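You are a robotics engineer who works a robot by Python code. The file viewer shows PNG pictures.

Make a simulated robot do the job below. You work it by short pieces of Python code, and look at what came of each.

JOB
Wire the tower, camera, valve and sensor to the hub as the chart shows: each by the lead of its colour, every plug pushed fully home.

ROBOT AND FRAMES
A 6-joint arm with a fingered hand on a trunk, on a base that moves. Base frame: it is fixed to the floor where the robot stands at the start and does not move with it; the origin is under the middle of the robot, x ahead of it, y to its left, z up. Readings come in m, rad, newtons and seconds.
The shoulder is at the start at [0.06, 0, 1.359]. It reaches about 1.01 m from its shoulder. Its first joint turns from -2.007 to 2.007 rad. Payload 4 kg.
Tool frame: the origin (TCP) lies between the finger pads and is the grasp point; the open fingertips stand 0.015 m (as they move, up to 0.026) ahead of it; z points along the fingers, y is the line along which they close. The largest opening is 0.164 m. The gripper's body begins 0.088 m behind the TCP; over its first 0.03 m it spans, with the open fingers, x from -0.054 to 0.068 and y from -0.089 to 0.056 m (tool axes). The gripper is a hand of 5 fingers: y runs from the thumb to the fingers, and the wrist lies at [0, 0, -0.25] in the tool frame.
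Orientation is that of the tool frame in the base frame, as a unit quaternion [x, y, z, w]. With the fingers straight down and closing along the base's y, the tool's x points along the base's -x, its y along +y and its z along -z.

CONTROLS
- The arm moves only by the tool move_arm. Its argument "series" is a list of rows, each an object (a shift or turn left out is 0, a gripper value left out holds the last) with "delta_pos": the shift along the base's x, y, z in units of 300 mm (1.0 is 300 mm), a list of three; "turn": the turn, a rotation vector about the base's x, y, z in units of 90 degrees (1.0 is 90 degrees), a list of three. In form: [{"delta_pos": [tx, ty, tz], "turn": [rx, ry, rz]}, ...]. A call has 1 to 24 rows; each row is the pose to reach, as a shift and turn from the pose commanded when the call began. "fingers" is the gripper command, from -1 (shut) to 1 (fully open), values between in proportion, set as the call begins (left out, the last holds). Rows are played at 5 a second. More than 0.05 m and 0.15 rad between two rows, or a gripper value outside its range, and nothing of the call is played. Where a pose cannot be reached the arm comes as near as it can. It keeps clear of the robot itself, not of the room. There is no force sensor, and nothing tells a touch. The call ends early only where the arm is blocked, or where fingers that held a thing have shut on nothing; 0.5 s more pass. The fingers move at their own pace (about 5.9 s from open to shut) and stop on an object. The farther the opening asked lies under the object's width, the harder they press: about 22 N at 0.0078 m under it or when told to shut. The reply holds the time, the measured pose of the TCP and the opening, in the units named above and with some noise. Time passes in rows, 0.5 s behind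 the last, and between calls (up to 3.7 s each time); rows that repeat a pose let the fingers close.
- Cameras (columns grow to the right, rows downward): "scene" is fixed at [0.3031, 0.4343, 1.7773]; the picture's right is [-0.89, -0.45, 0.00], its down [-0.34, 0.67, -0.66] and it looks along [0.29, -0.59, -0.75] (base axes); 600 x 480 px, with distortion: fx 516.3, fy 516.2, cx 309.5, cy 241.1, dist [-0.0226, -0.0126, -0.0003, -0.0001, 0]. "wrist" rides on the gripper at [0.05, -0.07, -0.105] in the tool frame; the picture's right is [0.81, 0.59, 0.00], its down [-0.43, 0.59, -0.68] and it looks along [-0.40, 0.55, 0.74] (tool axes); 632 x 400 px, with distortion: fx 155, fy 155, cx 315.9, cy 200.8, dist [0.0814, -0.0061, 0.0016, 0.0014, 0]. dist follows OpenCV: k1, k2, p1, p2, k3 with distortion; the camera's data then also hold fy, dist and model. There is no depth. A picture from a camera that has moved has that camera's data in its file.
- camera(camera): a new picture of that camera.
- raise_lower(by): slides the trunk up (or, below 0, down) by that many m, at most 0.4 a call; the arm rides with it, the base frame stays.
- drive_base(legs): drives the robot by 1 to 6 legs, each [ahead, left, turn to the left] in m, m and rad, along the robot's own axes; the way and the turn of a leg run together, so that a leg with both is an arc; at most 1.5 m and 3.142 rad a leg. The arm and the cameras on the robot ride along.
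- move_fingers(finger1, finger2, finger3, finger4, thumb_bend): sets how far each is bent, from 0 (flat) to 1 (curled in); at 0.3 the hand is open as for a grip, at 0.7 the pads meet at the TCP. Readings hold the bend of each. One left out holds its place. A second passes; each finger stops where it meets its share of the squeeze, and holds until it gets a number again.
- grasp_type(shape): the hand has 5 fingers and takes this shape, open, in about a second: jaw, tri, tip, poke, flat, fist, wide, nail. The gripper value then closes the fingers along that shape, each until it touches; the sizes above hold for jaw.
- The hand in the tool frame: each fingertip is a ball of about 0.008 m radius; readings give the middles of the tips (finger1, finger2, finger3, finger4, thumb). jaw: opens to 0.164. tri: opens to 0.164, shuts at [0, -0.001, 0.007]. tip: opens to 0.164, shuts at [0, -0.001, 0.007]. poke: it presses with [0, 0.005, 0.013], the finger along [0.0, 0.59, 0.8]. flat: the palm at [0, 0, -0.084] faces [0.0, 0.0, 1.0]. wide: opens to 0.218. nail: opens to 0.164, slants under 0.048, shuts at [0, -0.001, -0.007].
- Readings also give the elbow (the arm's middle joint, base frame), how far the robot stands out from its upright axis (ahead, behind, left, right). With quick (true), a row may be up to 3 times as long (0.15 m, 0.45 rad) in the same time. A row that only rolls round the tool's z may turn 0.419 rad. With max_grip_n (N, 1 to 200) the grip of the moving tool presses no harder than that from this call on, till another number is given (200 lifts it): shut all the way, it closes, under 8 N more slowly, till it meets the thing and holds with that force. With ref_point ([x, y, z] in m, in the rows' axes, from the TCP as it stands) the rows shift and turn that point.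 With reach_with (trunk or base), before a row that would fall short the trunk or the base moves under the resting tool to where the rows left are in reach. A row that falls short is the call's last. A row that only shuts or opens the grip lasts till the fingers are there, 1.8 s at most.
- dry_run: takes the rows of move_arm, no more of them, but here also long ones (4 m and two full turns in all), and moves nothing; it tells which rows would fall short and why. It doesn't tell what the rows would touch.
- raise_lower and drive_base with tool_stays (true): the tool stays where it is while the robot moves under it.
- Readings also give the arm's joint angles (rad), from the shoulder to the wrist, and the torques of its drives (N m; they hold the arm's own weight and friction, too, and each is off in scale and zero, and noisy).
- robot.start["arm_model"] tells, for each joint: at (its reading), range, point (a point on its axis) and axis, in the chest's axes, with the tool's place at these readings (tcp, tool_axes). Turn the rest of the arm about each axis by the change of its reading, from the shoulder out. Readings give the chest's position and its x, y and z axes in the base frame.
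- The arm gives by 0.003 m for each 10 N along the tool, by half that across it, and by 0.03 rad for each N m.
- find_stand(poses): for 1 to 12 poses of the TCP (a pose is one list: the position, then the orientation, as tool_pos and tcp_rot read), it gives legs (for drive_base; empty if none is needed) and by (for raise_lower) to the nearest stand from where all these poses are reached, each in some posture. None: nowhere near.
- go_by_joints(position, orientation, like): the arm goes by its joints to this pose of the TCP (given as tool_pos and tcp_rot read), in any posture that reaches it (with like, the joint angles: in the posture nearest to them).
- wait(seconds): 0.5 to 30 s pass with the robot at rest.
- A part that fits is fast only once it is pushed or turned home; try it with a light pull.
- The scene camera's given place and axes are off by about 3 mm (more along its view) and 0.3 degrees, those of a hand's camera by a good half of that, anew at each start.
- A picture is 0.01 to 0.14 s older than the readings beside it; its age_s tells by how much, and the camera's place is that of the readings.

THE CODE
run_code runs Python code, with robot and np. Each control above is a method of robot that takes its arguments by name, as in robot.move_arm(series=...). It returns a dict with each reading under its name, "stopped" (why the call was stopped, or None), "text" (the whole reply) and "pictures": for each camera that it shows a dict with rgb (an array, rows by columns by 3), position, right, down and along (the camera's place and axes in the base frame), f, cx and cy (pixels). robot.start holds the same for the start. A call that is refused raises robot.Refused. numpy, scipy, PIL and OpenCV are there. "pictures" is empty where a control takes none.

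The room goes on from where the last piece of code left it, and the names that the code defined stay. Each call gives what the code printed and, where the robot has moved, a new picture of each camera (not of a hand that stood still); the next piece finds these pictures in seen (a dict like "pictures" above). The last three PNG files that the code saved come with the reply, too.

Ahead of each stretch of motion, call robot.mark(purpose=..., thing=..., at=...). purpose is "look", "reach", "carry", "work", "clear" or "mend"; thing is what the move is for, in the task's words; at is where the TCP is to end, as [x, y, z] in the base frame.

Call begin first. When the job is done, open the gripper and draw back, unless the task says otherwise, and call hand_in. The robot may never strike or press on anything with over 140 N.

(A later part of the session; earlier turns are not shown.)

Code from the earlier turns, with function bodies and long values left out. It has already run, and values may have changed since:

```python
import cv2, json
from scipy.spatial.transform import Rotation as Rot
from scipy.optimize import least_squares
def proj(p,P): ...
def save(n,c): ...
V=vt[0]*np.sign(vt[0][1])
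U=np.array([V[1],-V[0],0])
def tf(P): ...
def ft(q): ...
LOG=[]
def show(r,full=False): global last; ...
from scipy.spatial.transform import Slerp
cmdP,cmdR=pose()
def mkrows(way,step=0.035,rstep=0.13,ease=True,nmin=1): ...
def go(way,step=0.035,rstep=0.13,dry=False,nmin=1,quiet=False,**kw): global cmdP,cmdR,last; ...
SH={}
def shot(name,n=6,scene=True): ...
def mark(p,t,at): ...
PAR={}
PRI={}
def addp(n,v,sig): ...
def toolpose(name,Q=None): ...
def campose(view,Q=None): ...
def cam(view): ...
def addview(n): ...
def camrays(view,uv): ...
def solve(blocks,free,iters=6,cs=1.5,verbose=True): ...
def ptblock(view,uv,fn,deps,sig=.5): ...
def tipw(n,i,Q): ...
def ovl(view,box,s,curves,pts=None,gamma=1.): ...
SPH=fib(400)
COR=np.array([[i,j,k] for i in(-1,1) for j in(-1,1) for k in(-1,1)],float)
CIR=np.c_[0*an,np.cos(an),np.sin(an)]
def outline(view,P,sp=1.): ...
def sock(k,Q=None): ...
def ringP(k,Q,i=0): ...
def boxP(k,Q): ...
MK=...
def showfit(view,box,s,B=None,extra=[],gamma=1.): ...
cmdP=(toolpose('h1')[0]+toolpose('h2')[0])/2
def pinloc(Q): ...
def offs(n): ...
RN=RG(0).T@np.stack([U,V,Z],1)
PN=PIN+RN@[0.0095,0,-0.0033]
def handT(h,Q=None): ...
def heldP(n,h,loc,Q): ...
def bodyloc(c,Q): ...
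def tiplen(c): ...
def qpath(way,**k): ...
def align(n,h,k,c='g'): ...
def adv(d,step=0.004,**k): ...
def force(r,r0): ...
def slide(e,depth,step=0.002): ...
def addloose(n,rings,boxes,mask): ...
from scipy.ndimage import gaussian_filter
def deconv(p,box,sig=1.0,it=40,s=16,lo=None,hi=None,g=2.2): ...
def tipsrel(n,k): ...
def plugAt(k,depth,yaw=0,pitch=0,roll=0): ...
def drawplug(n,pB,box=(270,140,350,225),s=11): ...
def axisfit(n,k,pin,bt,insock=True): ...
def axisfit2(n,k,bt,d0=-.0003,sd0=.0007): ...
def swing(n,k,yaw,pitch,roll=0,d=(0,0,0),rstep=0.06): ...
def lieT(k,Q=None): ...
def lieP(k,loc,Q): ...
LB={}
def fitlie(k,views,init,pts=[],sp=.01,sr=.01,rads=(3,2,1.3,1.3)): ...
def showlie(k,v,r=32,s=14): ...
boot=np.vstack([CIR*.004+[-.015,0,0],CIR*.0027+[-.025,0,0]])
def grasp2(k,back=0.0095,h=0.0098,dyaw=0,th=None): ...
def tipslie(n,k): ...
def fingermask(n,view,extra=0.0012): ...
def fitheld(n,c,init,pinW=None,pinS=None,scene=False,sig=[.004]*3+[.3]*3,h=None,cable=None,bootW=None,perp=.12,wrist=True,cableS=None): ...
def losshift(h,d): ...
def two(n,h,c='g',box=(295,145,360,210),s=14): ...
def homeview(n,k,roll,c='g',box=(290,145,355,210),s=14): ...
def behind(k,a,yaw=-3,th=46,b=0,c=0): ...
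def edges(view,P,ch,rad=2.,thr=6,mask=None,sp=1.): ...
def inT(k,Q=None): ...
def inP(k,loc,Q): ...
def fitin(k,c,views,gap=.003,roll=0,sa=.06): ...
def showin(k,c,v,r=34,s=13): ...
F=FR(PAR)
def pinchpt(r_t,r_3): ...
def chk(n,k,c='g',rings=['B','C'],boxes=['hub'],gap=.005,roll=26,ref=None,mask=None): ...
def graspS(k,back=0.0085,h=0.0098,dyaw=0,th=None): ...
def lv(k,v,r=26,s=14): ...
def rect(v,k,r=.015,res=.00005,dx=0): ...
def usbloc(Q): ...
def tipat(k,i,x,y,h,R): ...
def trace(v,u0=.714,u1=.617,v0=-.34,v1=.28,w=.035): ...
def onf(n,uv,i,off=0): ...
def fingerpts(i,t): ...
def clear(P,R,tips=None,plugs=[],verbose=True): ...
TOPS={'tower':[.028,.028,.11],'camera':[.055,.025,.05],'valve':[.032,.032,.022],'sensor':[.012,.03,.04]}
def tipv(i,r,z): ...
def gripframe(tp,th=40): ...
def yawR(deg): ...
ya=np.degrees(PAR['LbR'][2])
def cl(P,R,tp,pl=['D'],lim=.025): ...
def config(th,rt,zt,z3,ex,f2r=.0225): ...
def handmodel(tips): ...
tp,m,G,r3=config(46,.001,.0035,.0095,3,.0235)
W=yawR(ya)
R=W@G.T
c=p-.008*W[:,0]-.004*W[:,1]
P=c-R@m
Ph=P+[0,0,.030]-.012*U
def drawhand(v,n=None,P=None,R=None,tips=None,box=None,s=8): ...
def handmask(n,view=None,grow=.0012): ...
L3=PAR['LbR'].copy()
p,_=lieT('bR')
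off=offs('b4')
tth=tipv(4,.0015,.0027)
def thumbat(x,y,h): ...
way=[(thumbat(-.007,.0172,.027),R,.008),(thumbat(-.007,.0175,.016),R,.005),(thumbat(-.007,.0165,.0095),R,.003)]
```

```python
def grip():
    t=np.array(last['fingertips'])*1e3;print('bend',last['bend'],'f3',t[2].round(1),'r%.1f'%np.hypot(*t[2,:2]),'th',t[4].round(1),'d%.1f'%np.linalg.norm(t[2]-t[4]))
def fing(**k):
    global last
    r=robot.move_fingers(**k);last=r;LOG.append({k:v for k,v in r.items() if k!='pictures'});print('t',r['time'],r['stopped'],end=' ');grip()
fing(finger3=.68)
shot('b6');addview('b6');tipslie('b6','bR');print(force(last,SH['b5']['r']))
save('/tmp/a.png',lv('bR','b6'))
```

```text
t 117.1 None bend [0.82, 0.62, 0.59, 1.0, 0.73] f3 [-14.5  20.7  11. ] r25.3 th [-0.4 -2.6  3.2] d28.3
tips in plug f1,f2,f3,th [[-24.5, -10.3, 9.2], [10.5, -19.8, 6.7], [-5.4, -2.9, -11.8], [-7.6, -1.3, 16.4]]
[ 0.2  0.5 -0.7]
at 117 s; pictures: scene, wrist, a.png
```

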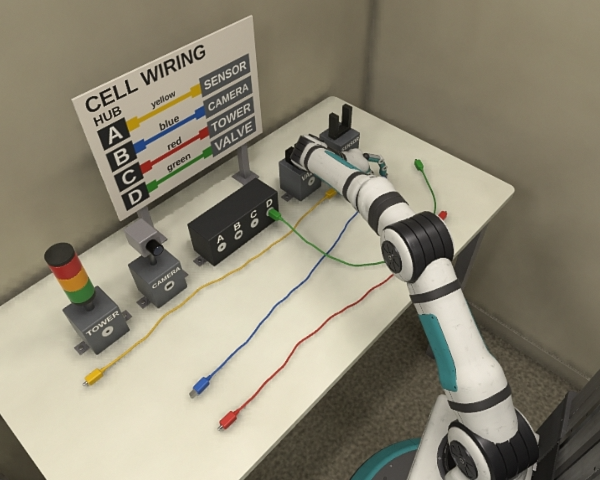

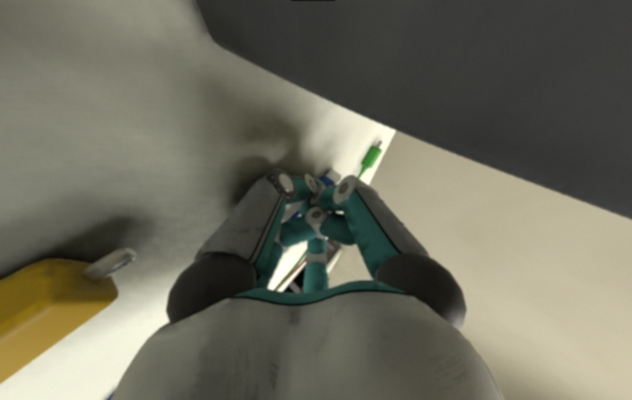

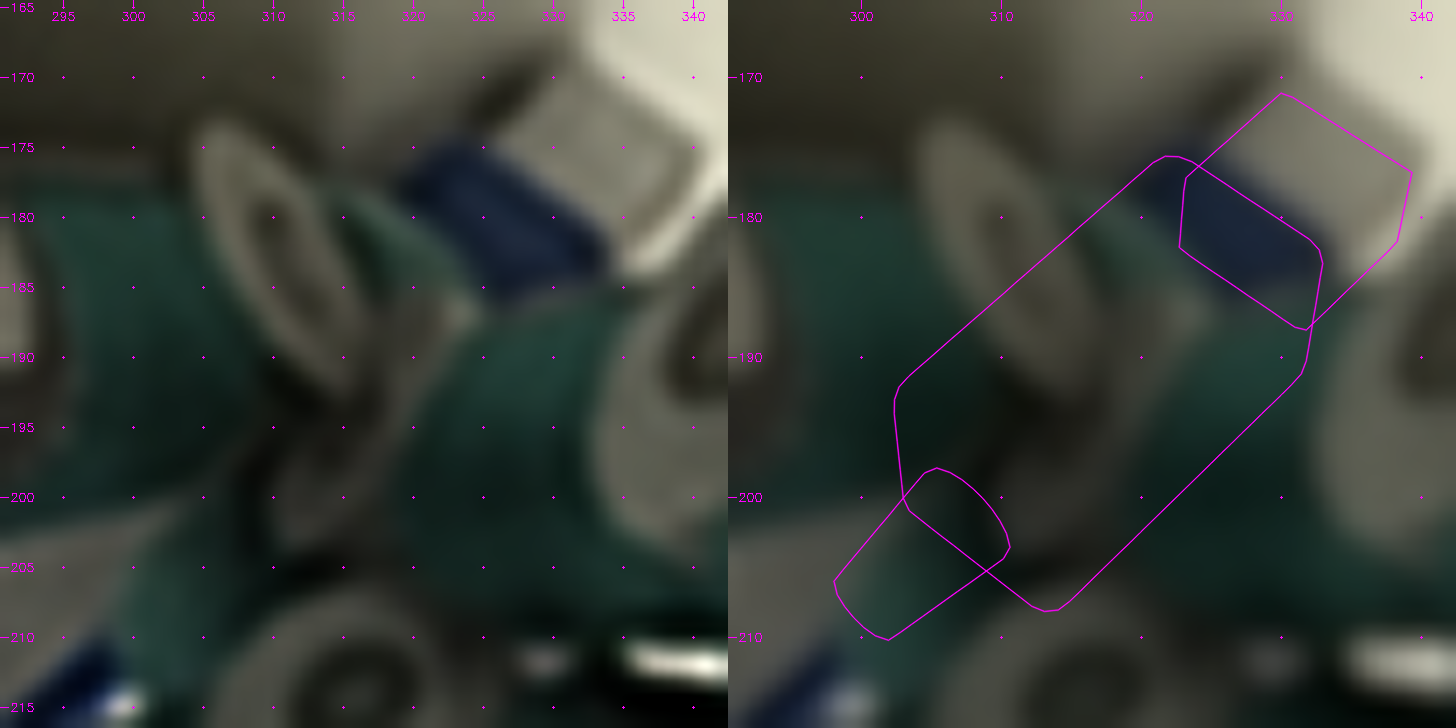

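```python
def setH(h,n,pw,Bw,sig=[.003]*3+[.1]*3):
    T,R=toolpose(n);a=R.T@(pw-T);B=R.T@Bw;e=Rot.from_matrix(RN.T@B).as_euler('ZYX');addp(h,np.r_[RN.T@(a-PN),e[::-1]],sig)
def ptb(v,uv,fn,deps,s): return ptblock(v,uv,fn,deps,s)
addp('LbR',list(PAR['LbR'][:3])+[0,-np.pi/2],[.005,.005,.06,.04,.06])
cs=[((331,169),(.0265,.006,.004)),((340.5,175),(.0265,-.006,.004)),((323,174.3),(.0142,.007,.007)),((333.2,181.5),(.0142,-.007,.007))]
B0=[ptb('b6',uv,lambda Q,x=x:lieP('bR',np.array(x),Q),['LbR'],.5) for uv,x in cs]
B0.append((lambda Q:np.array([((tipw('b6',2,Q)+tipw('b6',4,Q))/2-lieT('bR',Q)[0])@lieT('bR',Q)[1][:,2]/.0005]),['LbR']))
solve(B0,['LbR'],6,cs=50,verbose=False);print(PAR['LbR'][:2],np.degrees(PAR['LbR'][2:]),[b[0](PAR).round(1) for b in B0]);tipslie('b6','bR')
setH('Hb6','b6',*lieT('bR'));print(PAR['Hb6'][:3]*1e3,np.degrees(PAR['Hb6'][3:]))
def holdat(h,c,yaw,roll=0,pitch=0):
    a,B=handT(h);R=yawR(yaw)@Rot.from_euler('YX',[pitch,roll],degrees=True).as_matrix()@B.T;return np.array(c)-R@a,R
p6=lieT('bR')[0]
way=[holdat('Hb6',p6+[0,0,.014]-.004*U,-90,-88)+(.008,),holdat('Hb6',p6+[0,0,.045]-.012*U+.025*V,-80,-70)+(.02,),holdat('Hb6',ft([.715,-.19,.95]),-35,-40)+(.03,)]
qpath(way);P_,R_=mkrows(way)
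for i in range(0,len(P_),2): print(cl(P_[i],R_[i].as_matrix(),last['fingertips']))
mark('carry','right blue plug to hub B',sock('B')-.03*U)
go(way);grip();shot('b7');addview('b7')
```

```text
[ 0.71174868 -0.3770936 ] [-87.75065672  -1.25477525 -89.3304904 ] [array([0.2, 0.4]), array([-0.3,  0.7]), array([-0.9, -1.2]), array([ 0.7, -0.2]), array([0.3])]
tips in plug f1,f2,f3,th [[-23.8, -10.4, 7.8], [11.3, -19.1, 4.1], [-5.7, -2.8, -14.0], [-6.8, -0.9, 14.3]]
[ -2.82938566 -10.30462609   1.76439111] [-65.4754678    0.64387302  -0.11540917]
12 rows min [ 0.65 -0.02  0.    1.05 -0.9   0.36  1.02] max [0.78 0.8  0.   2.01 0.67 1.39 2.62] maxstep 0.42 err 0.0
{'table': (4.9, 'th'), 'valve': (11.4, 'th'), 'valvetop': (14.7, 'palm'), 'sensor': (13.0, 'cam')}
{'table': (23.9, 'f3'), 'valve': (21.1, 'cam'), 'valvetop': (24.0, 'cam'), 'sensor': (22.8, 'cam')}
{}
{}
{}
{}
t 120.4 stop None pos [0.6329, -0.3693, 0.9635] rot [0.841, -0.337, 0.421, 0.043] w 0.0035 fingers bend [0.83, 0.62, 0.58, 1.0, 0.77]
 tips [[-0.0107, 0.005, -0.014], [0.0149, 0.0201, 0.0071], [-0.0165, 0.0218, 0.0133], [0.0201, 0.0068, -0.0466], [-0.0003, 0.001, 0.0]]
 q [0.771, -0.023, 0.0, 2.014, 0.654, 0.368, 1.038] tau [1.16, -12.16, 0.45, -10.62, 0.32, -0.53, 0.04] chest [0.1047, 0.009, 0.9004]
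 rows 12 err mm uvz [-0.8  1.5  0.2] mrad [-1.2  0.8 -2.6]
bend [0.83, 0.62, 0.58, 1.0, 0.77] f3 [-16.5  21.8  13.3] r27.3 th [-0.3  1.   0. ] d29.5
at 121 s; pictures: scene, wrist
```

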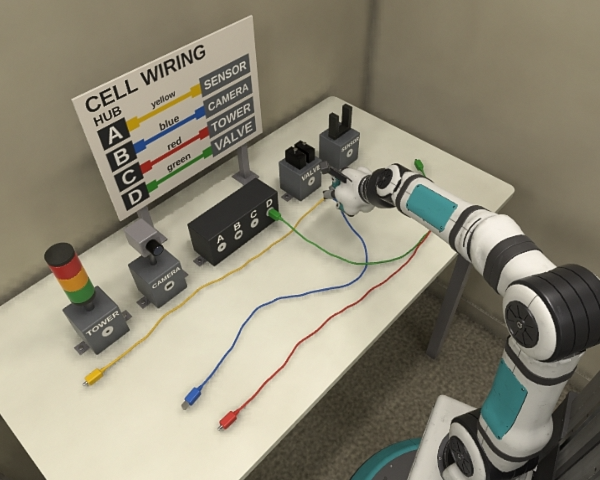

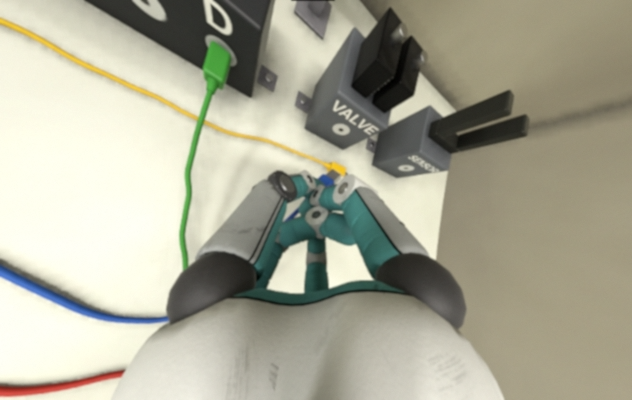

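```python
def hv(n,h,c,view=None,r=26,s=14,it=12):
    v=view or n;x,y=proj(cam(v),heldP(n,h,np.array([.005,0,0]),PAR))[0].astype(int);box=(x-r,y-r,x+r,y+r)
    return np.hstack([deconv(SH[v],box,s=s,it=it if not v.endswith('_s') else 2),showfit(v,box,s,[],[heldP(n,h,q,PAR) for q in(bodyloc(c,PAR),pinloc(PAR) if c!='b' else usbloc(PAR),boot)],gamma=.8)])
addloose('b7',['D','valve','sensor'],['hub','valve'],MK['g39']);print(PAR['Tb7']*1e3)
save('/tmp/a.png',np.vstack([hv('b7','Hb6','b'),hv('b7','Hb6','b','b7_s')]))
```

```text
[-0.73361144 -0.77658161  0.86807097 -1.31738434 -1.32478833  0.90059143]
at 121 s; pictures: a.png
```

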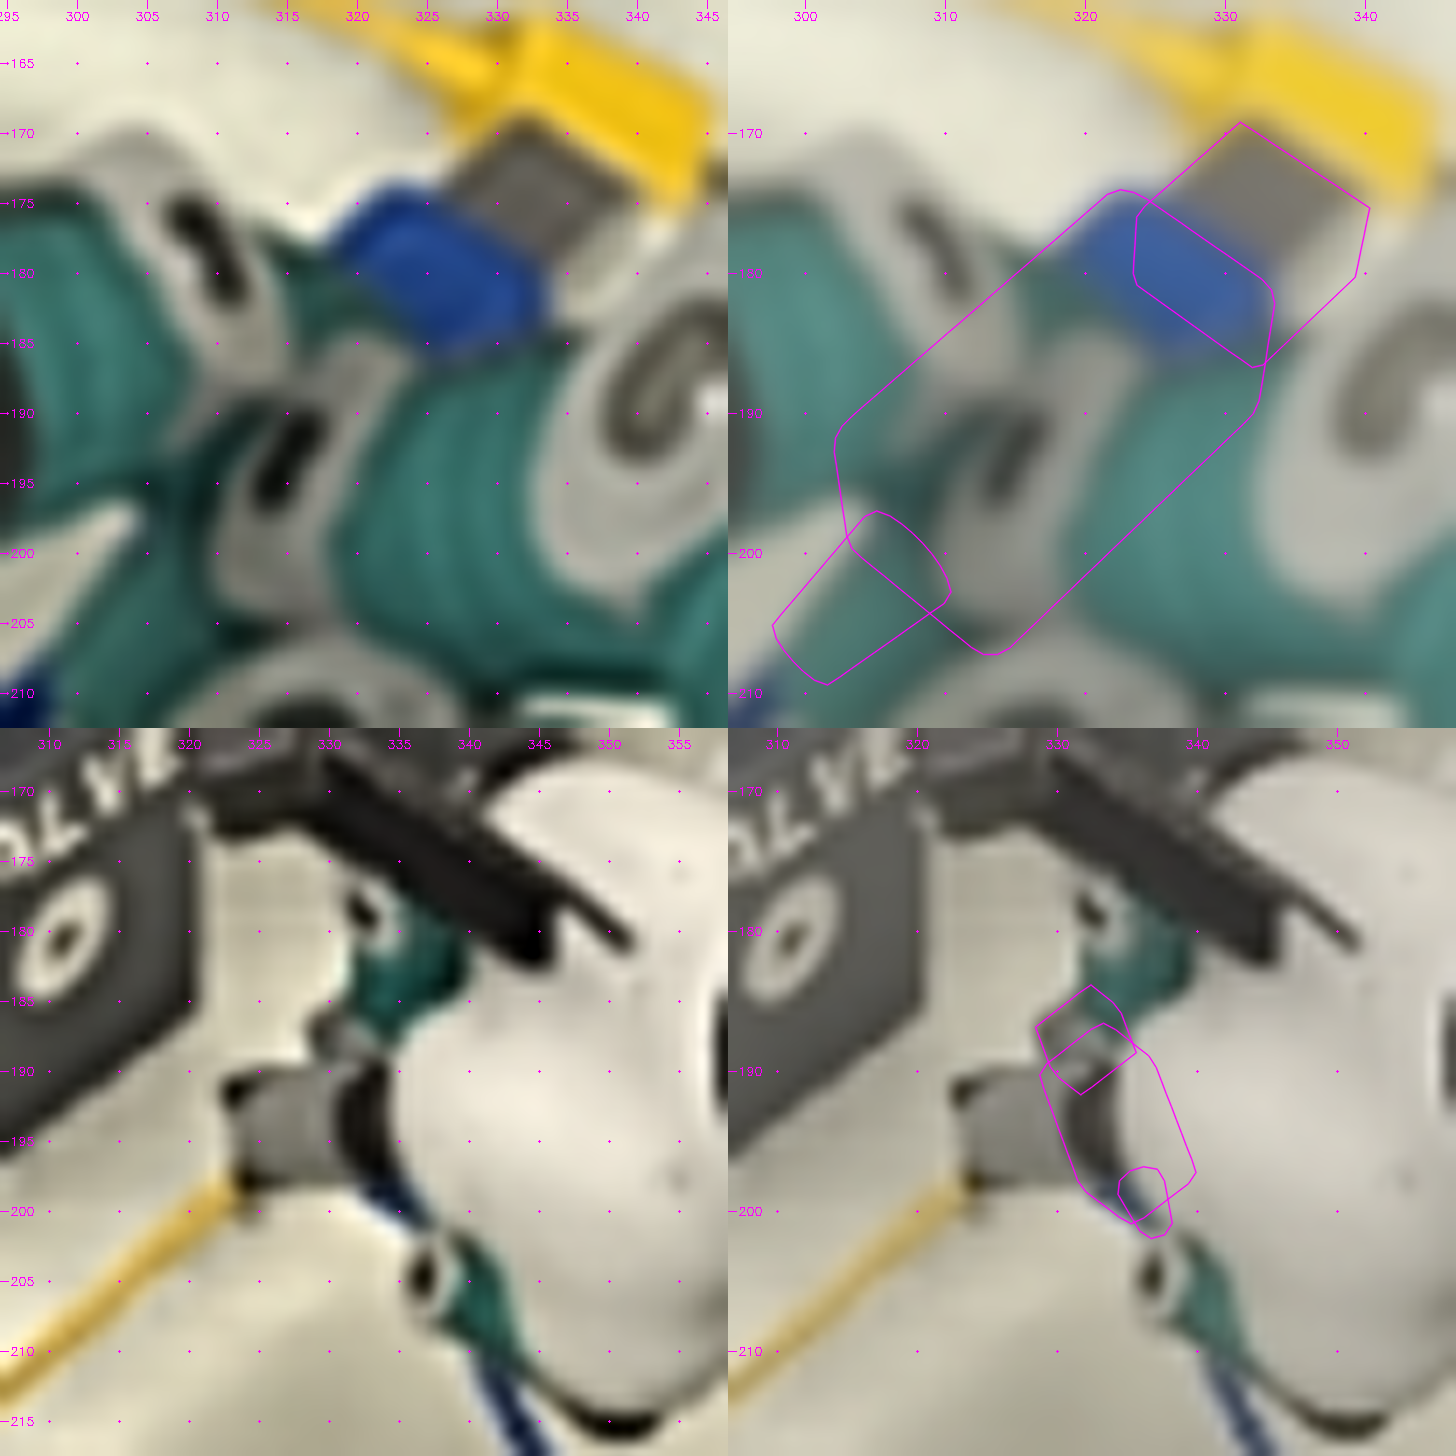

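```python
yF=np.degrees(np.arctan2(F[:,0]@V,F[:,0]@U));print(yF)
way=[holdat('Hb6',ft([.735,-.06,.958]),-10,-16)+(.028,),holdat('Hb6',sock('B')+F@[-.062,0,.028],yF,-3)+(.022,),holdat('Hb6',sock('B')+F@[-.0415,0,.003],yF,0)+(.01,)]
qpath(way);P_,R_=mkrows(way)
for i in range(0,len(P_),2): print(cl(P_[i],R_[i].as_matrix(),last['fingertips']))
print(cl(P_[-1],R_[-1].as_matrix(),last['fingertips']))
go(way);grip();shot('b8');addloose('b8',['A','B'],['hub'],handmask('b8')|MK['g39']);print(PAR['Tb8']*1e3)
save('/tmp/a.png',np.vstack([hv('b8','Hb6','b',r=30,s=12),hv('b8','Hb6','b','b8_s',r=30,s=12)]))
```

```text
-0.40764490863676345
12 rows min [ 0.71 -0.02  0.    1.95  0.82  0.43  0.31] max [0.8  0.32 0.   2.03 1.59 1.07 0.88] maxstep 0.2 err 0.0
{}
{}
{}
{}
{}
{'table': (20.1, 'f3'), 'plugD': (13.9, 'f2')}
{'table': (15.5, 'f3'), 'hub': (22.5, 'f2'), 'plugD': (10.0, 'f2')}
t 123.6 stop None pos [0.7453, -0.1983, 0.9215] rot [0.78, -0.192, 0.454, -0.385] w 0.0034 fingers bend [0.83, 0.62, 0.59, 1.0, 0.74]
 tips [[-0.0107, 0.005, -0.014], [0.0149, 0.0201, 0.0071], [-0.0165, 0.0206, 0.0132], [0.0201, 0.0068, -0.0466], [0.0002, -0.0011, 0.0004]]
 q [0.709, 0.312, 0.0, 1.955, 1.588, 1.075, 0.307] tau [0.68, -17.17, 0.59, -8.75, 0.86, 0.78, 0.04] chest [0.1051, 0.0088, 0.9004]
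 rows 12 err mm uvz [ 1.   0.1 -0.2] mrad [ 1.1 -3.   4.9]
bend [0.83, 0.62, 0.59, 1.0, 0.74] f3 [-16.5  20.6  13.2] r26.4 th [ 0.2 -1.1  0.4] d30.2
[ 0.00369936  0.94428539 -0.04393255 -0.61545389 -2.18338739 -0.70830484]
at 124 s; pictures: scene, wrist, a.png
```

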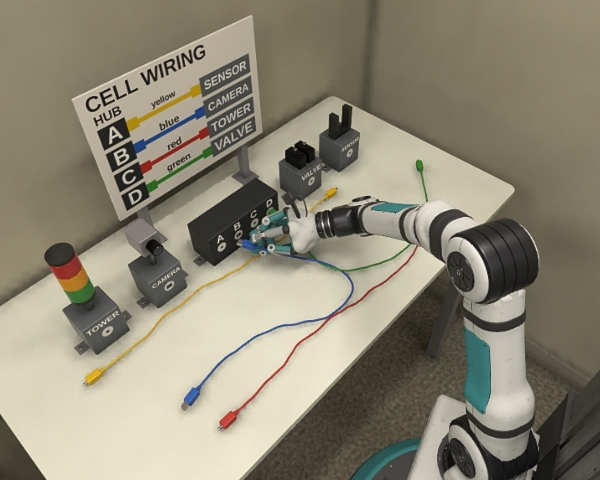

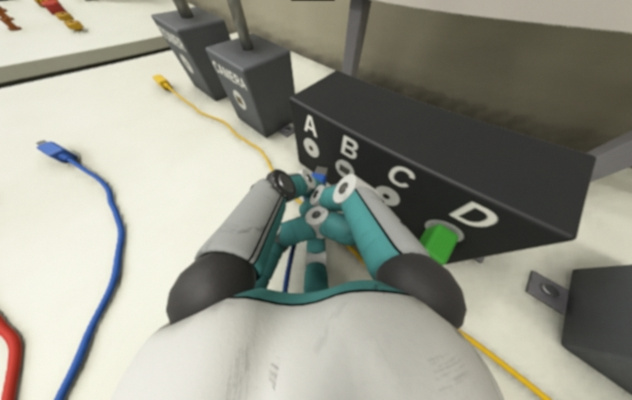

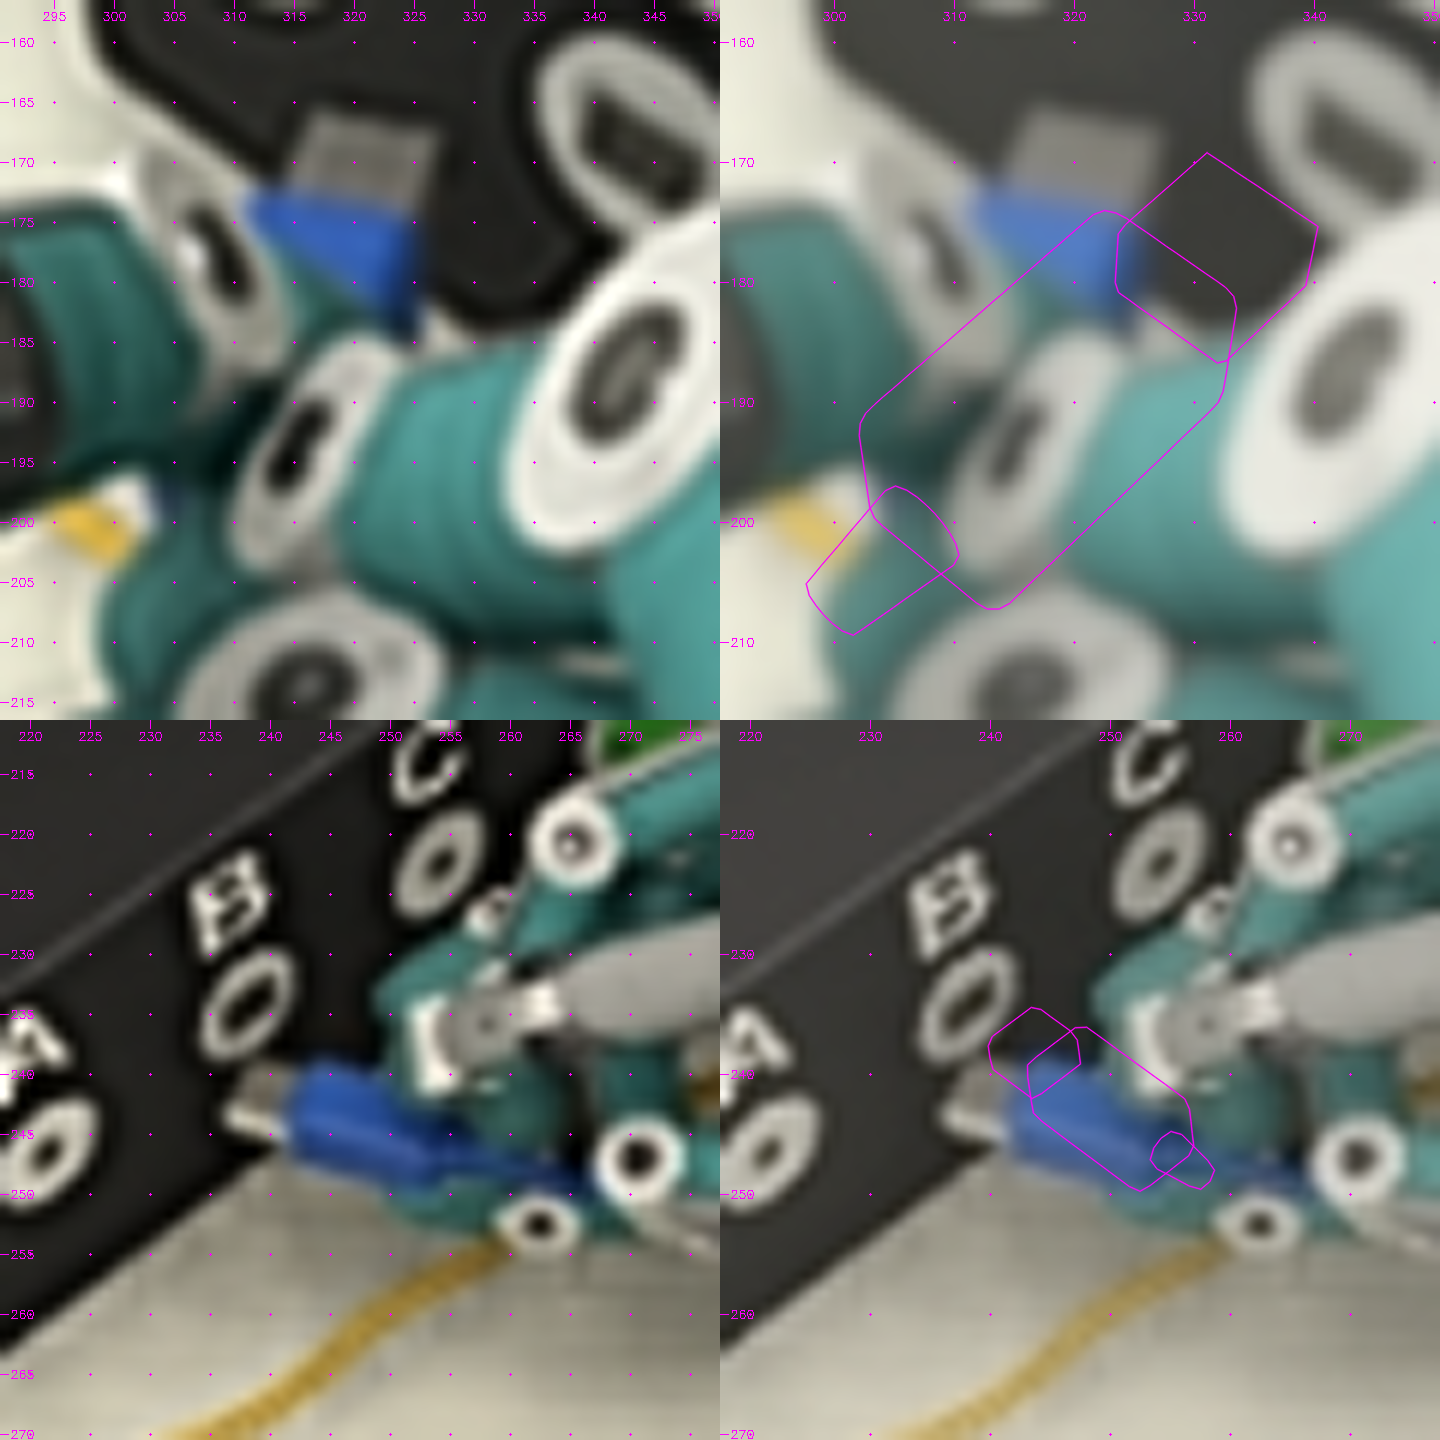

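```python
def fitpts(n,h,init,W_,S_,c='b',sig=[.01]*3+[.5]*3,fc=.001,edge=False,axis=2,lines=[]):
    addp(h,init,sig);tp=np.array(SH[n]['r']['fingertips'])
    B0=[ptb(v,uv,lambda Q,x=x:heldP(n,h,np.array(x)/1e3,Q),[h,'T'+n],s) for v,L in((n,W_),(n+'_s',S_)) for uv,x,s in L]
    for v,uv,s in lines:
        def fl(Q,v=v,d=camrays(v,uv)[0],s=s):
            p,R=campose(v,Q);X=(heldP(n,h,np.array([[0,0,0],[-.03,0,0]]),Q)-p)@R;N=np.cross(*X);return np.array([N@d/np.linalg.norm(N)*SH[v]['f']/s])
        B0.append((fl,[h]))
    if fc: B0.append((lambda Q:np.array([((tp[2]+tp[4])/2-handT(h,Q)[0])@handT(h,Q)[1][:,axis]/fc]),[h]))
    sd=solve(B0,[h],8,cs=2.,verbose=False)[h];a,B=handT(h)
    print(h,(PAR[h][:3]*1e3).round(1),np.degrees(PAR[h][3:]).round(1),'sd',(sd[:3]*1e3).round(1),np.degrees(sd[3:]).round(1),'\n res',[b[0](PAR).round(1).tolist() for b in B0])
    print(' tips in plug f1,f2,f3,th',((tp[[0,1,2,4]]-a)@B*1e3).round(1).tolist())
W_=[((317,165.8),(26.5,6,4),.4),((327,167.3),(26.5,-6,4),.4),((311.3,172.3),(14.3,7,7),.6),((325,174.7),(14.3,-7,7),.6)]
S_=[((236.3,242.3),(26.5,6,4),.7),((238.5,238.3),(26.5,-6,4),.7),((244.3,238.7),(14.3,-7,7),.6),((241.5,243.3),(14.3,7,7),.6),((242,247),(14.3,7,-7),.6),((253,249.6),(-14.3,7,-7),.6)]
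fitpts('b8','Hb8',PAR['Hb6']+[0,0,0,0,.4,.15],W_,S_,lines=[('b8_s',(259,247.6),.5),('b8_s',(265,249),.7)])
align('b8','Hb8','B','b')
def hv(n,h,c,view=None,r=26,s=14,it=12,k=None):
    v=view or n;x,y=proj(cam(v),heldP(n,h,np.array([.01,0,0]),PAR))[0].astype(int);box=(x-r,y-r,x+r,y+r)
    ex=[heldP(n,h,q,PAR) for q in(bodyloc(c,PAR),pinloc(PAR) if c!='b' else usbloc(PAR),boot)]
    if k: ex+=[ringP(k,PAR),ringP(k,PAR,1) if c!='b' else sock(k)+(COR*[1e-5,.00665,.0045])@F.T]
    return np.hstack([deconv(SH[v],box,s=s,it=it if not v.endswith('_s') else 2),showfit(v,box,s,[],ex,gamma=.8)])
def hv2(n,h,c,k,r=26): save('/tmp/a.png',np.vstack([hv(n,h,c,r=28,s=13,k=k),hv(n,h,c,n+'_s',r=14,s=26,k=k)]))
hv2('b8','Hb8','b','B')
```

```text
Hb8 [-3.6 -9.4 -2.8] [-70.3  21.1  11.8] sd [0.5 0.6 0.5] [3.1 1.1 1.8] 
 res [[-0.7, -0.4], [1.5, 0.2], [0.2, -0.0], [-0.5, -0.1], [0.4, 0.2], [0.3, -0.1], [-0.9, -0.3], [-0.4, 0.4], [0.1, -0.0], [1.5, 1.3], [0.5], [-0.1], [0.1]]
 tips in plug f1,f2,f3,th [[-27.7, -6.6, 8.8], [1.8, -26.9, 1.6], [-6.8, -0.7, -14.6], [-9.6, -6.7, 14.9]]
tip - socket (in, left, up) mm [-17.22  16.17   2.53] yaw,pitch,roll [23.6 -1.8 -7.5] T [ 0.   0.9 -0.  -0.6 -2.2 -0.7]
at 124 s; pictures: a.png
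```

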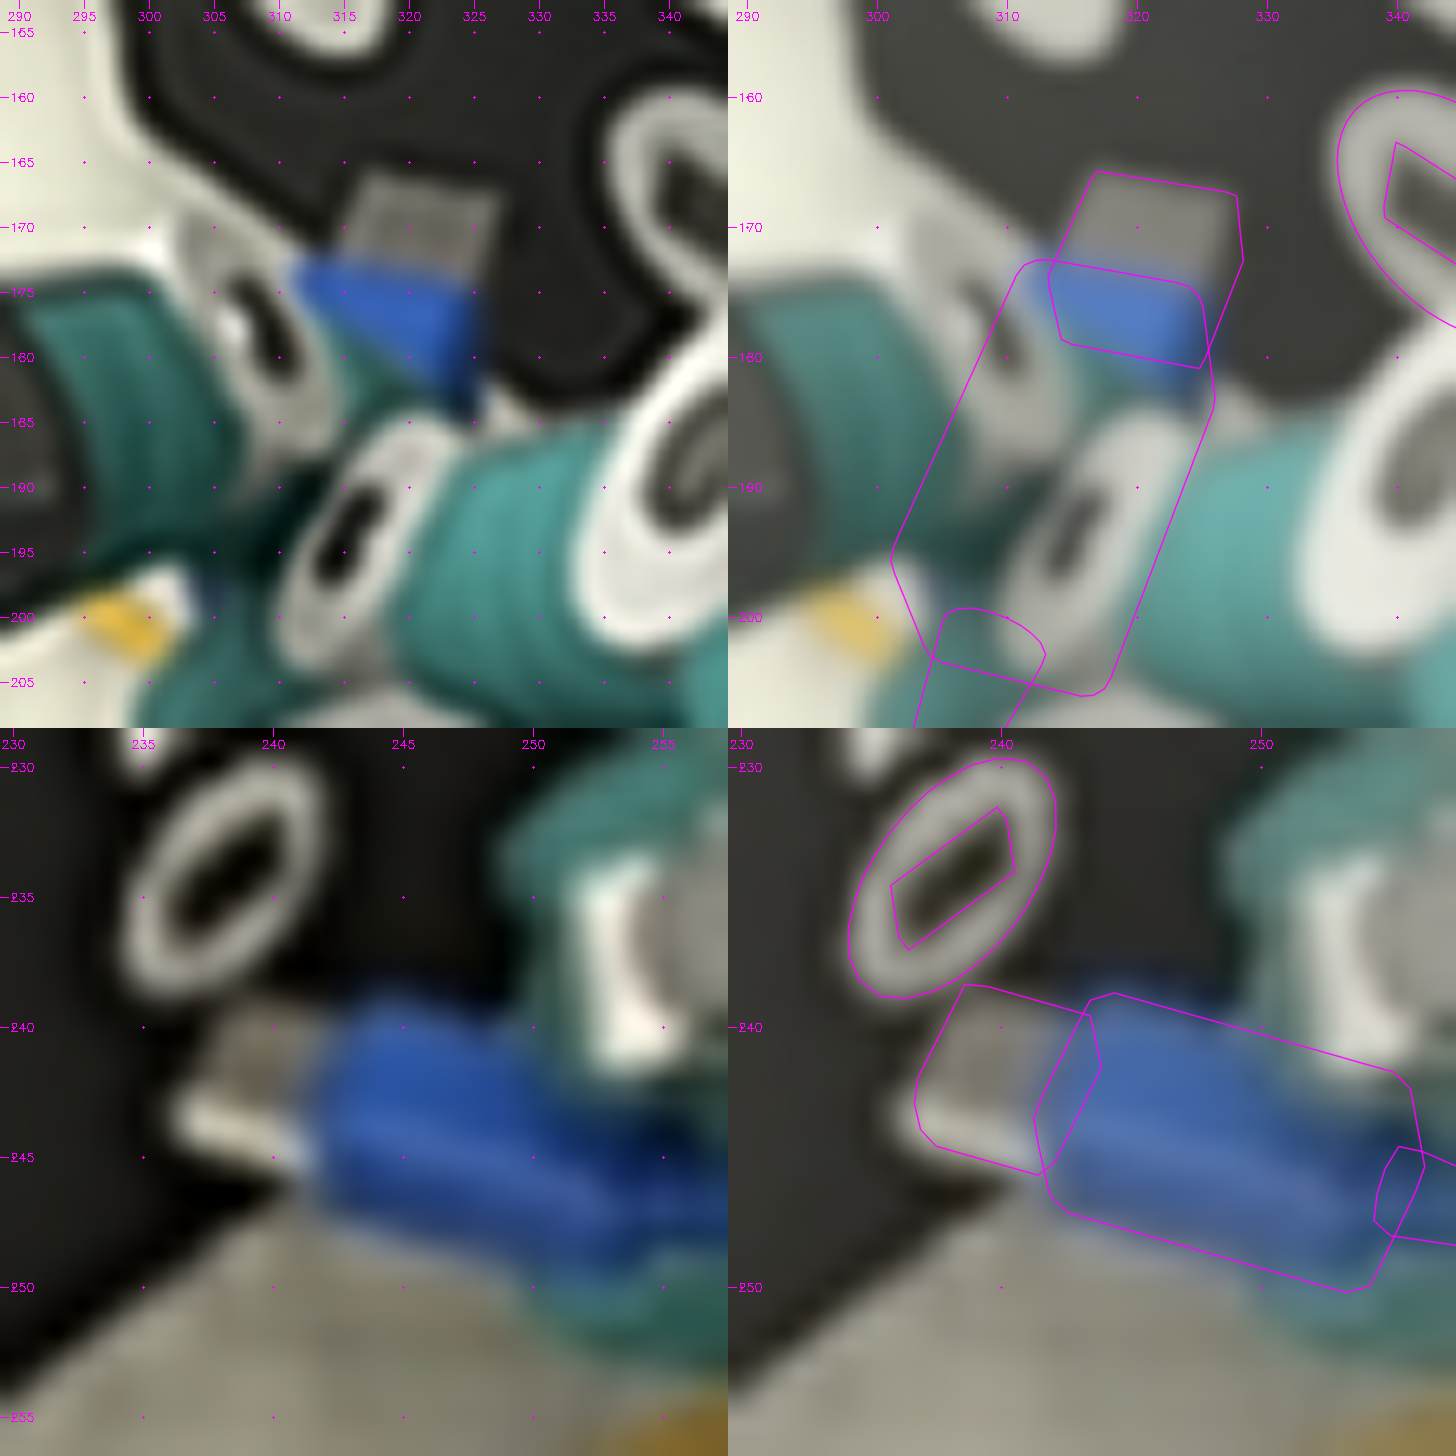

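```python
def aim(n,h,k,c,gap,roll=0,b=0,up=0,frac=1):
    T,Rm=toolpose(n);Pd,Rd=holdat(h,sock(k)+F@[-gap-tiplen(c),b,up],yF,roll)
    return cmdP+(Pd-T),Rd@Rm.T@cmdR
Pt,Rt=aim('b8','Hb8','B','b',.008,roll=-2)
print(cl(Pt,Rt,last['fingertips']));qpath([(Pt,Rt)],rstep=.07)
go([(Pt,Rt)],rstep=.07);grip();shot('b9');addloose('b9',['A','B'],['hub'],handmask('b9')|MK['g39']);print(PAR['Tb9']*1e3)
align('b9','Hb8','B','b');hv2('b9','Hb8','b','B')
```

```text
{'table': (14.3, 'f3'), 'plugD': (24.5, 'f2')}
7 rows min [0.59 0.16 0.   1.98 1.62 0.73 0.22] max [0.7  0.3  0.   2.17 2.05 1.04 0.3 ] maxstep 0.09 err 0.0
t 125.9 stop None pos [0.7478, -0.2027, 0.92] rot [0.712, -0.376, 0.501, -0.318] w 0.0037 fingers bend [0.83, 0.62, 0.6, 1.0, 0.7]
 tips [[-0.0117, 0.0033, -0.0129], [0.0149, 0.0201, 0.0071], [-0.0136, 0.0203, 0.0117], [0.0201, 0.0068, -0.0466], [0.0001, -0.0035, -0.0002]]
 q [0.59, 0.159, 0.0, 2.171, 2.039, 0.73, 0.225] tau [0.5, -14.09, 0.38, -9.39, 0.52, 1.15, 0.06] chest [0.105, 0.0091, 0.9004]
 rows 7 err mm uvz [ 0.2 -0.2  0.2] mrad [0.5 4.9 1.9]
bend [0.83, 0.62, 0.6, 1.0, 0.7] f3 [-13.6  20.3  11.7] r24.4 th [ 0.1 -3.5 -0.2] d29.9
[ 0.44966349  0.06008973 -0.68457918 -0.65824508 -1.43943477  0.95320214]
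tip - socket (in, left, up) mm [-8.18 -0.96 -0.38] yaw,pitch,roll [ 0.2  0.3 -2. ] T [ 0.4  0.1 -0.7 -0.7 -1.4  1. ]
at 126 s; pictures: scene, wrist, a.png
```

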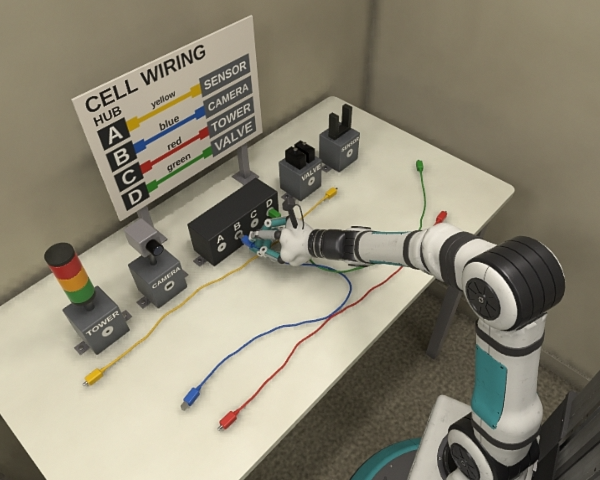

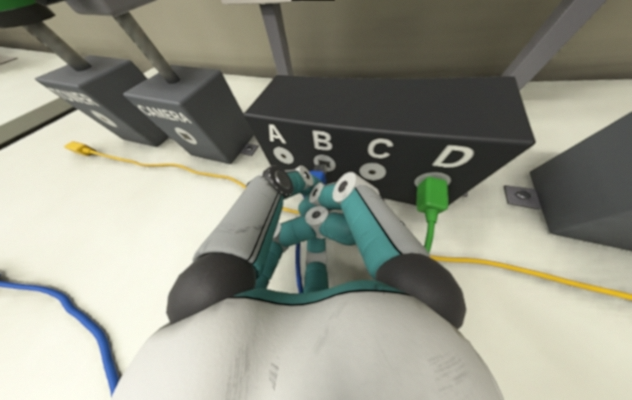

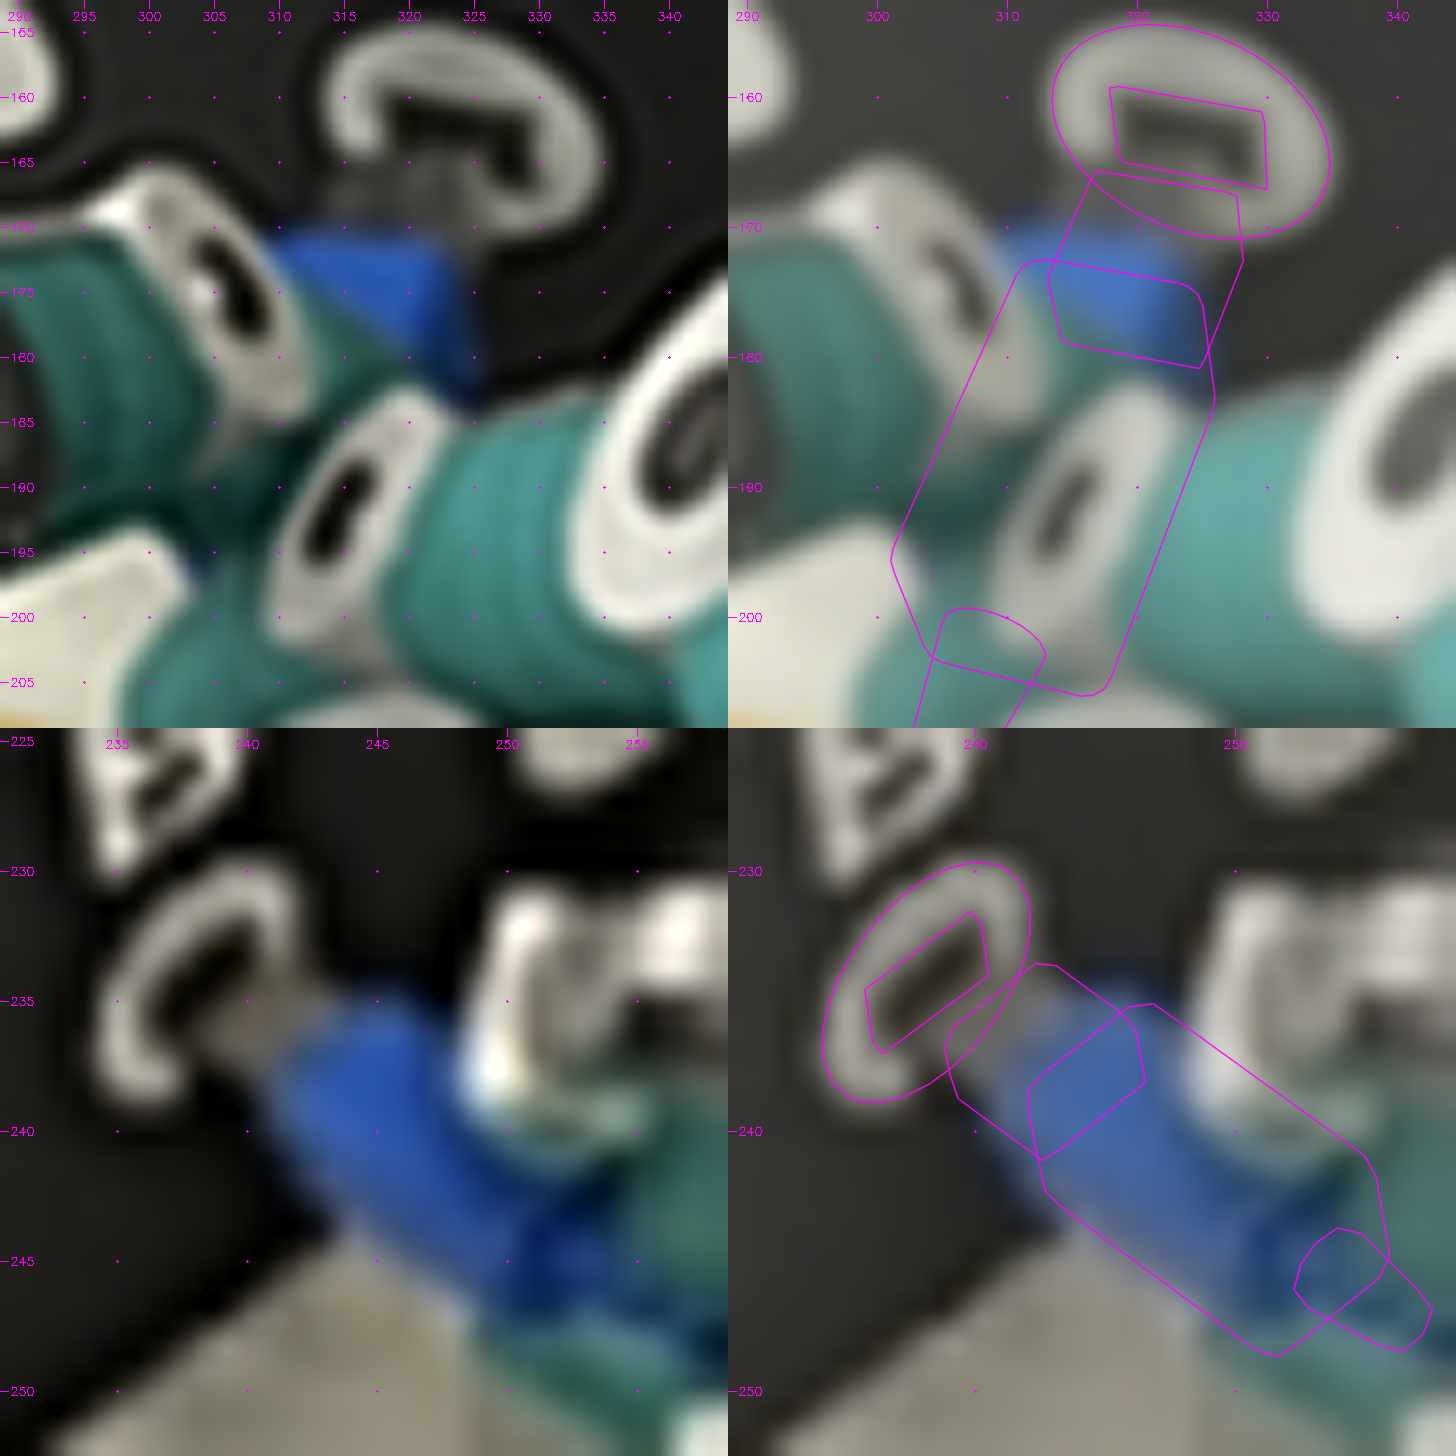

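```python
from scipy.spatial import ConvexHull
SS=6
def prism(x0,x1,w,t,b,cap=0):
    sec=[(w,t-b),(w-b,t),(-w+b,t),(-w,t-b),(-w,-t+b),(-w+b,-t),(w-b,-t),(w,-t+b)] if b else [(w,t),(-w,t),(-w,-t),(w,-t)]
    sec=np.array(sec);n=len(sec);Fc=[]
    A=np.c_[np.full(n,x0),sec];Bq=np.c_[np.full(n,x1),sec]
    for i in range(n):
        j=(i+1)%n;d=sec[j]-sec[i];Fc.append((np.array([A[i],A[j],Bq[j],Bq[i]]),np.array([0,d[1],-d[0]])))
    Fc+=[(A,np.array([-1.,0,0])),(Bq,np.array([1.,0,0]))];return Fc
def render(v,box,p,B,c,k):
    x0,y0,x1,y1=box;cm=cam(v);o=(campose(v)[0]-p)@B;H,W=(y1-y0),(x1-x0);lay=[]
    def add(name,X,hull=False):
        uv=proj(cm,X)
        if hull: uv=uv[ConvexHull(uv).vertices]
        if len(uv)>16: uv=uv[np.linspace(0,len(uv),24,endpoint=False).astype(int)] if len(uv)>24 else uv
        e=np.roll(uv,-1,0)-uv;l=np.linalg.norm(e,axis=1);uv=uv[l>1e-6];e=e[l>1e-6]/l[l>1e-6,None];N=np.c_[e[:,1],-e[:,0]]
        if ((uv-uv.mean(0))*N).sum()<0:N=-N
        lay.append((name,np.clip(.5-(GR@N.T-(uv*N).sum(1)).max(-1)*3,0,1)))
    GR=np.stack(np.meshgrid(x0+(np.arange(W*3)-1)/3,y0+(np.arange(H*3)-1)/3),-1)
    if k: add('ring',ringP(k,PAR),1);add('hole',ringP(k,PAR,1) if c!='b' else sock(k)+(COR*[1e-6,.00665,.0045])@F.T,1)
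    def faces(nm,Fc):
        add(nm+'0',p+np.vstack([f for f,_ in Fc])@B.T,1);sil=lay.pop()[1];L=[]
        for i,(f,n) in enumerate(Fc):
            if (o-f[0])@n>0: add(nm+str(i),p+f@B.T);L.append(lay.pop())
        s=sum(l for _,l in L)+1e-9;lay.append((L,sil,s))
    def nose():
        if c=='b': l,w,t=PAR['usb'];faces('n',prism(.014,.015+l,w,t,0))
        else: add('pin',p+pinloc(PAR)@B.T,1)
    def body(): faces('b',prism(-.0145,.0145,.0076,.0076,.0013))
    def tail(): add('cab',p+np.vstack([CIR[::4]*.002+[x,0,0] for x in(-.024,-.034)])@B.T,1);add('boot',p+boot@B.T,1)
    for f in((nose,body,tail) if o[0]<0 else (tail,body,nose)): f()
    out={'bg':np.ones(GR.shape[:2])}
    for L in lay:
        a=L[1]
        for q in out: out[q]=out[q]*(1-a)
        if len(L)==2: out[L[0]]=a
        else:
            for nm,l in L[0]: out[nm]=a*l/L[2]
    def bl(a):
        if v.endswith('_s'): g=gaussian_filter(a,3*.55,mode='nearest');g=g+.5*(g-gaussian_filter(g,3*1.1,mode='nearest'))
        else: g=gaussian_filter(a,3*.95,mode='nearest')
        return g[1::3,1::3]
    return {q:bl(a) for q,a in out.items()}
def occl(n,v,p,grow=.001):
    m=np.zeros(SH[v]['rgb'].shape[:2],np.uint8);P,R=toolpose(n);cp=campose(v)[0];d0=np.linalg.norm(p-cp);m2=m.copy()
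    for kk,mm in handmodel(SH[n]['r']['fingertips']).items():
        if not v.endswith('_s'):
            if kk in('palm','cam'): continue
            mm=mm[2:15]
        for q in mm:
            X=P+R@q[:3];o=outline(v,X+(q[3]+grow)*SPH)
            if o is not None: cv2.fillPoly(m if np.linalg.norm(X-cp)<d0+.002 else m2,[o.round().astype(np.int32)],1)
    return m,m2
def rfit(n,T,key,c,k,views,extra=[],sig=5.,mg=2,masks={},show_=True,bgk=None):
    D=[];p,B=T(PAR)
    for v in views:
        X=p+np.vstack([bodyloc(c,PAR),usbloc(PAR) if c=='b' else pinloc(PAR),boot])@B.T;uv=proj(cam(v),X);box=(*(uv.min(0)-6).astype(int),*(uv.max(0)+8).astype(int))
        x0,y0,x1,y1=box;L=render(v,box,p,B,c,k);pl=(sum(a for q,a in L.items() if q not in('bg','ring','hole'))>.4).astype(np.uint8)
        m,m2=occl(n,v,p);m=m|masks.get(v,0)
        if k:
            hb=np.ones_like(m);bk=bgk or ('hub' if len(k)==1 else k);cv2.fillPoly(hb,[proj(cam(v),sock(k)+np.array([[0,.035,.04],[0,-.028,.04],[0,-.028,-.042],[0,.035,-.042]])@F.T).round().astype(np.int32)],0);m2=m2|hb
        ok=(cv2.dilate(pl,np.ones((2*mg+1,)*2,np.uint8))>0)&(m[y0:y1,x0:x1]==0)&~((m2[y0:y1,x0:x1]>0)&(cv2.erode(pl,np.ones((3,3),np.uint8))==0))
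        g=1. if v.endswith('_s') else 2.2;im=SH[v]['rgbf'][y0:y1,x0:x1]/255.;D.append((v,box,ok,im,g))
    def one(d,Q,full=False):
        v,box,ok,im,g=d;L=render(v,box,*T(Q),c,k);A=np.stack([a[ok] for a in L.values()],1);y=im[ok]**g;w=(1/(g*(im[ok].mean(1)+.05)**(g-1)))[:,None]
        A2=np.vstack([A*w,.12*np.eye(A.shape[1])]);col=np.linalg.lstsq(A2,np.vstack([y*w,.12*np.tile(y.mean(0),(A.shape[1],1))]),rcond=None)[0]
        if full: return np.clip(np.stack(list(L.values()),-1)@col,0,1)**(1/g)
        r=(A@col-y)*w*255/sig;lum=r@[.3,.59,.11];return np.r_[lum,(.35*(r-lum[:,None])).ravel()]
    x0_=PAR[key].copy();sg=np.array(PRI[key][1]) if 'PRI' in globals() else None
    sc=RSC
    def res(x):
        Q=dict(PAR);Q[key]=x0_+x*sc;return np.concatenate([one(d,Q) for d in D]+[f(Q) for f in extra]+[x/RPR])
    s=least_squares(res,np.zeros(len(x0_)),loss='soft_l1',f_scale=1.5,jac=lambda x:np.stack([(res(x+.1*e)-res(x-.1*e))/.2 for e in np.eye(len(x))],1),max_nfev=9)
    PAR[key]=x0_+s.x*sc;sd=np.sqrt(np.diag(np.linalg.inv(s.jac.T@s.jac)))*sc
    ims=[]
    for d in D:
        v,box,ok,im,g=d;r=one(d,PAR,True);f=lambda a:cv2.resize((np.clip(a,0,1)**.7*255).astype(np.uint8),(560,int(560*a.shape[0]/a.shape[1])),interpolation=cv2.INTER_CUBIC)
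        ims.append(np.hstack([f(im),f(np.where(ok[...,None],r,im*.5)),f(np.where(ok[...,None],.37+(im-r)*3,0))]))
    if show_: save('/tmp/b.png',np.vstack(ims))
    print('rms',[np.sqrt((one(d,PAR)[:d[2].sum()]**2).mean()).round(2) for d in D],'step',s.x.round(1));return sd
def rheld(n,h0,c,k,views=None,axis=1,fc=.001,pr=4,**kw):
    global RSC,RPR
    h='H'+n;addp(h,np.array(PAR[h0] if isinstance(h0,str) else h0).copy(),[.01]*3+[.3]*3);RSC=np.array([.001]*3+[.04]*3);RPR=pr;tp=np.array(SH[n]['r']['fingertips'])
    ex=[lambda Q:np.array([((tp[2]+tp[4])/2-handT(h,Q)[0])@handT(h,Q)[1][:,axis]/fc])]
    for i in range(2): sd=rfit(n,lambda Q:(heldP(n,h,np.zeros(3),Q),toolpose(n)[1]@handT(h,Q)[1]),h,c,k,views or [n,n+'_s'],ex,**kw)
    a,B=handT(h);print(h,(PAR[h][:3]*1e3).round(1),np.degrees(PAR[h][3:]).round(1),'sd',(sd[:3]*1e3).round(2),np.degrees(sd[3:]).round(1),'\n tips in plug f1,f2,f3,th',((tp[[0,1,2,4]]-a)@B*1e3).round(1).tolist())
    if k: return align(n,h,k,c)
def nudge(n,h0,d=(0,0,0),e=(0,0,0)):
    pw=heldP(n,h0,np.zeros(3),PAR)+F@np.array(d)/1e3;Bw=toolpose(n)[1]@handT(h0)[1]@Rot.from_euler('ZYX',e,degrees=True).as_matrix();setH('Htmp',n,pw,Bw);return PAR['Htmp'].copy()
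import time;t0=time.time()
rheld('b9',nudge('b9','Hb8',(1.5,1.5,.5),(2,0,-10)),'b','B',axis=2);print(time.time()-t0);hv2('b9','Hb9','b','B')
```

```text
rms [np.float64(1.33), np.float64(2.21)] step [-0.6  1.   0.8  1.1  0.7  0. ]
rms [np.float64(1.57), np.float64(2.22)] step [-0.1  0.  -0.   0.1 -0.  -0. ]
Hb9 [-3.4 -7.2 -3.7] [-77.3  24.5  12.5] sd [0.17 0.18 0.15] [0.7 0.4 0.6] 
 tips in plug f1,f2,f3,th [[-28.3, -5.1, 6.9], [-0.8, -27.9, -3.7], [-7.8, -2.3, -14.9], [-11.4, -8.1, 14.2]]
tip - socket (in, left, up) mm [-7.36  1.97  1.06] yaw,pitch,roll [ 3.5  0.9 -9.3] T [ 0.4  0.1 -0.7 -0.7 -1.4  1. ]
8.196919918060303
at 126 s; pictures: b.png, a.png
```

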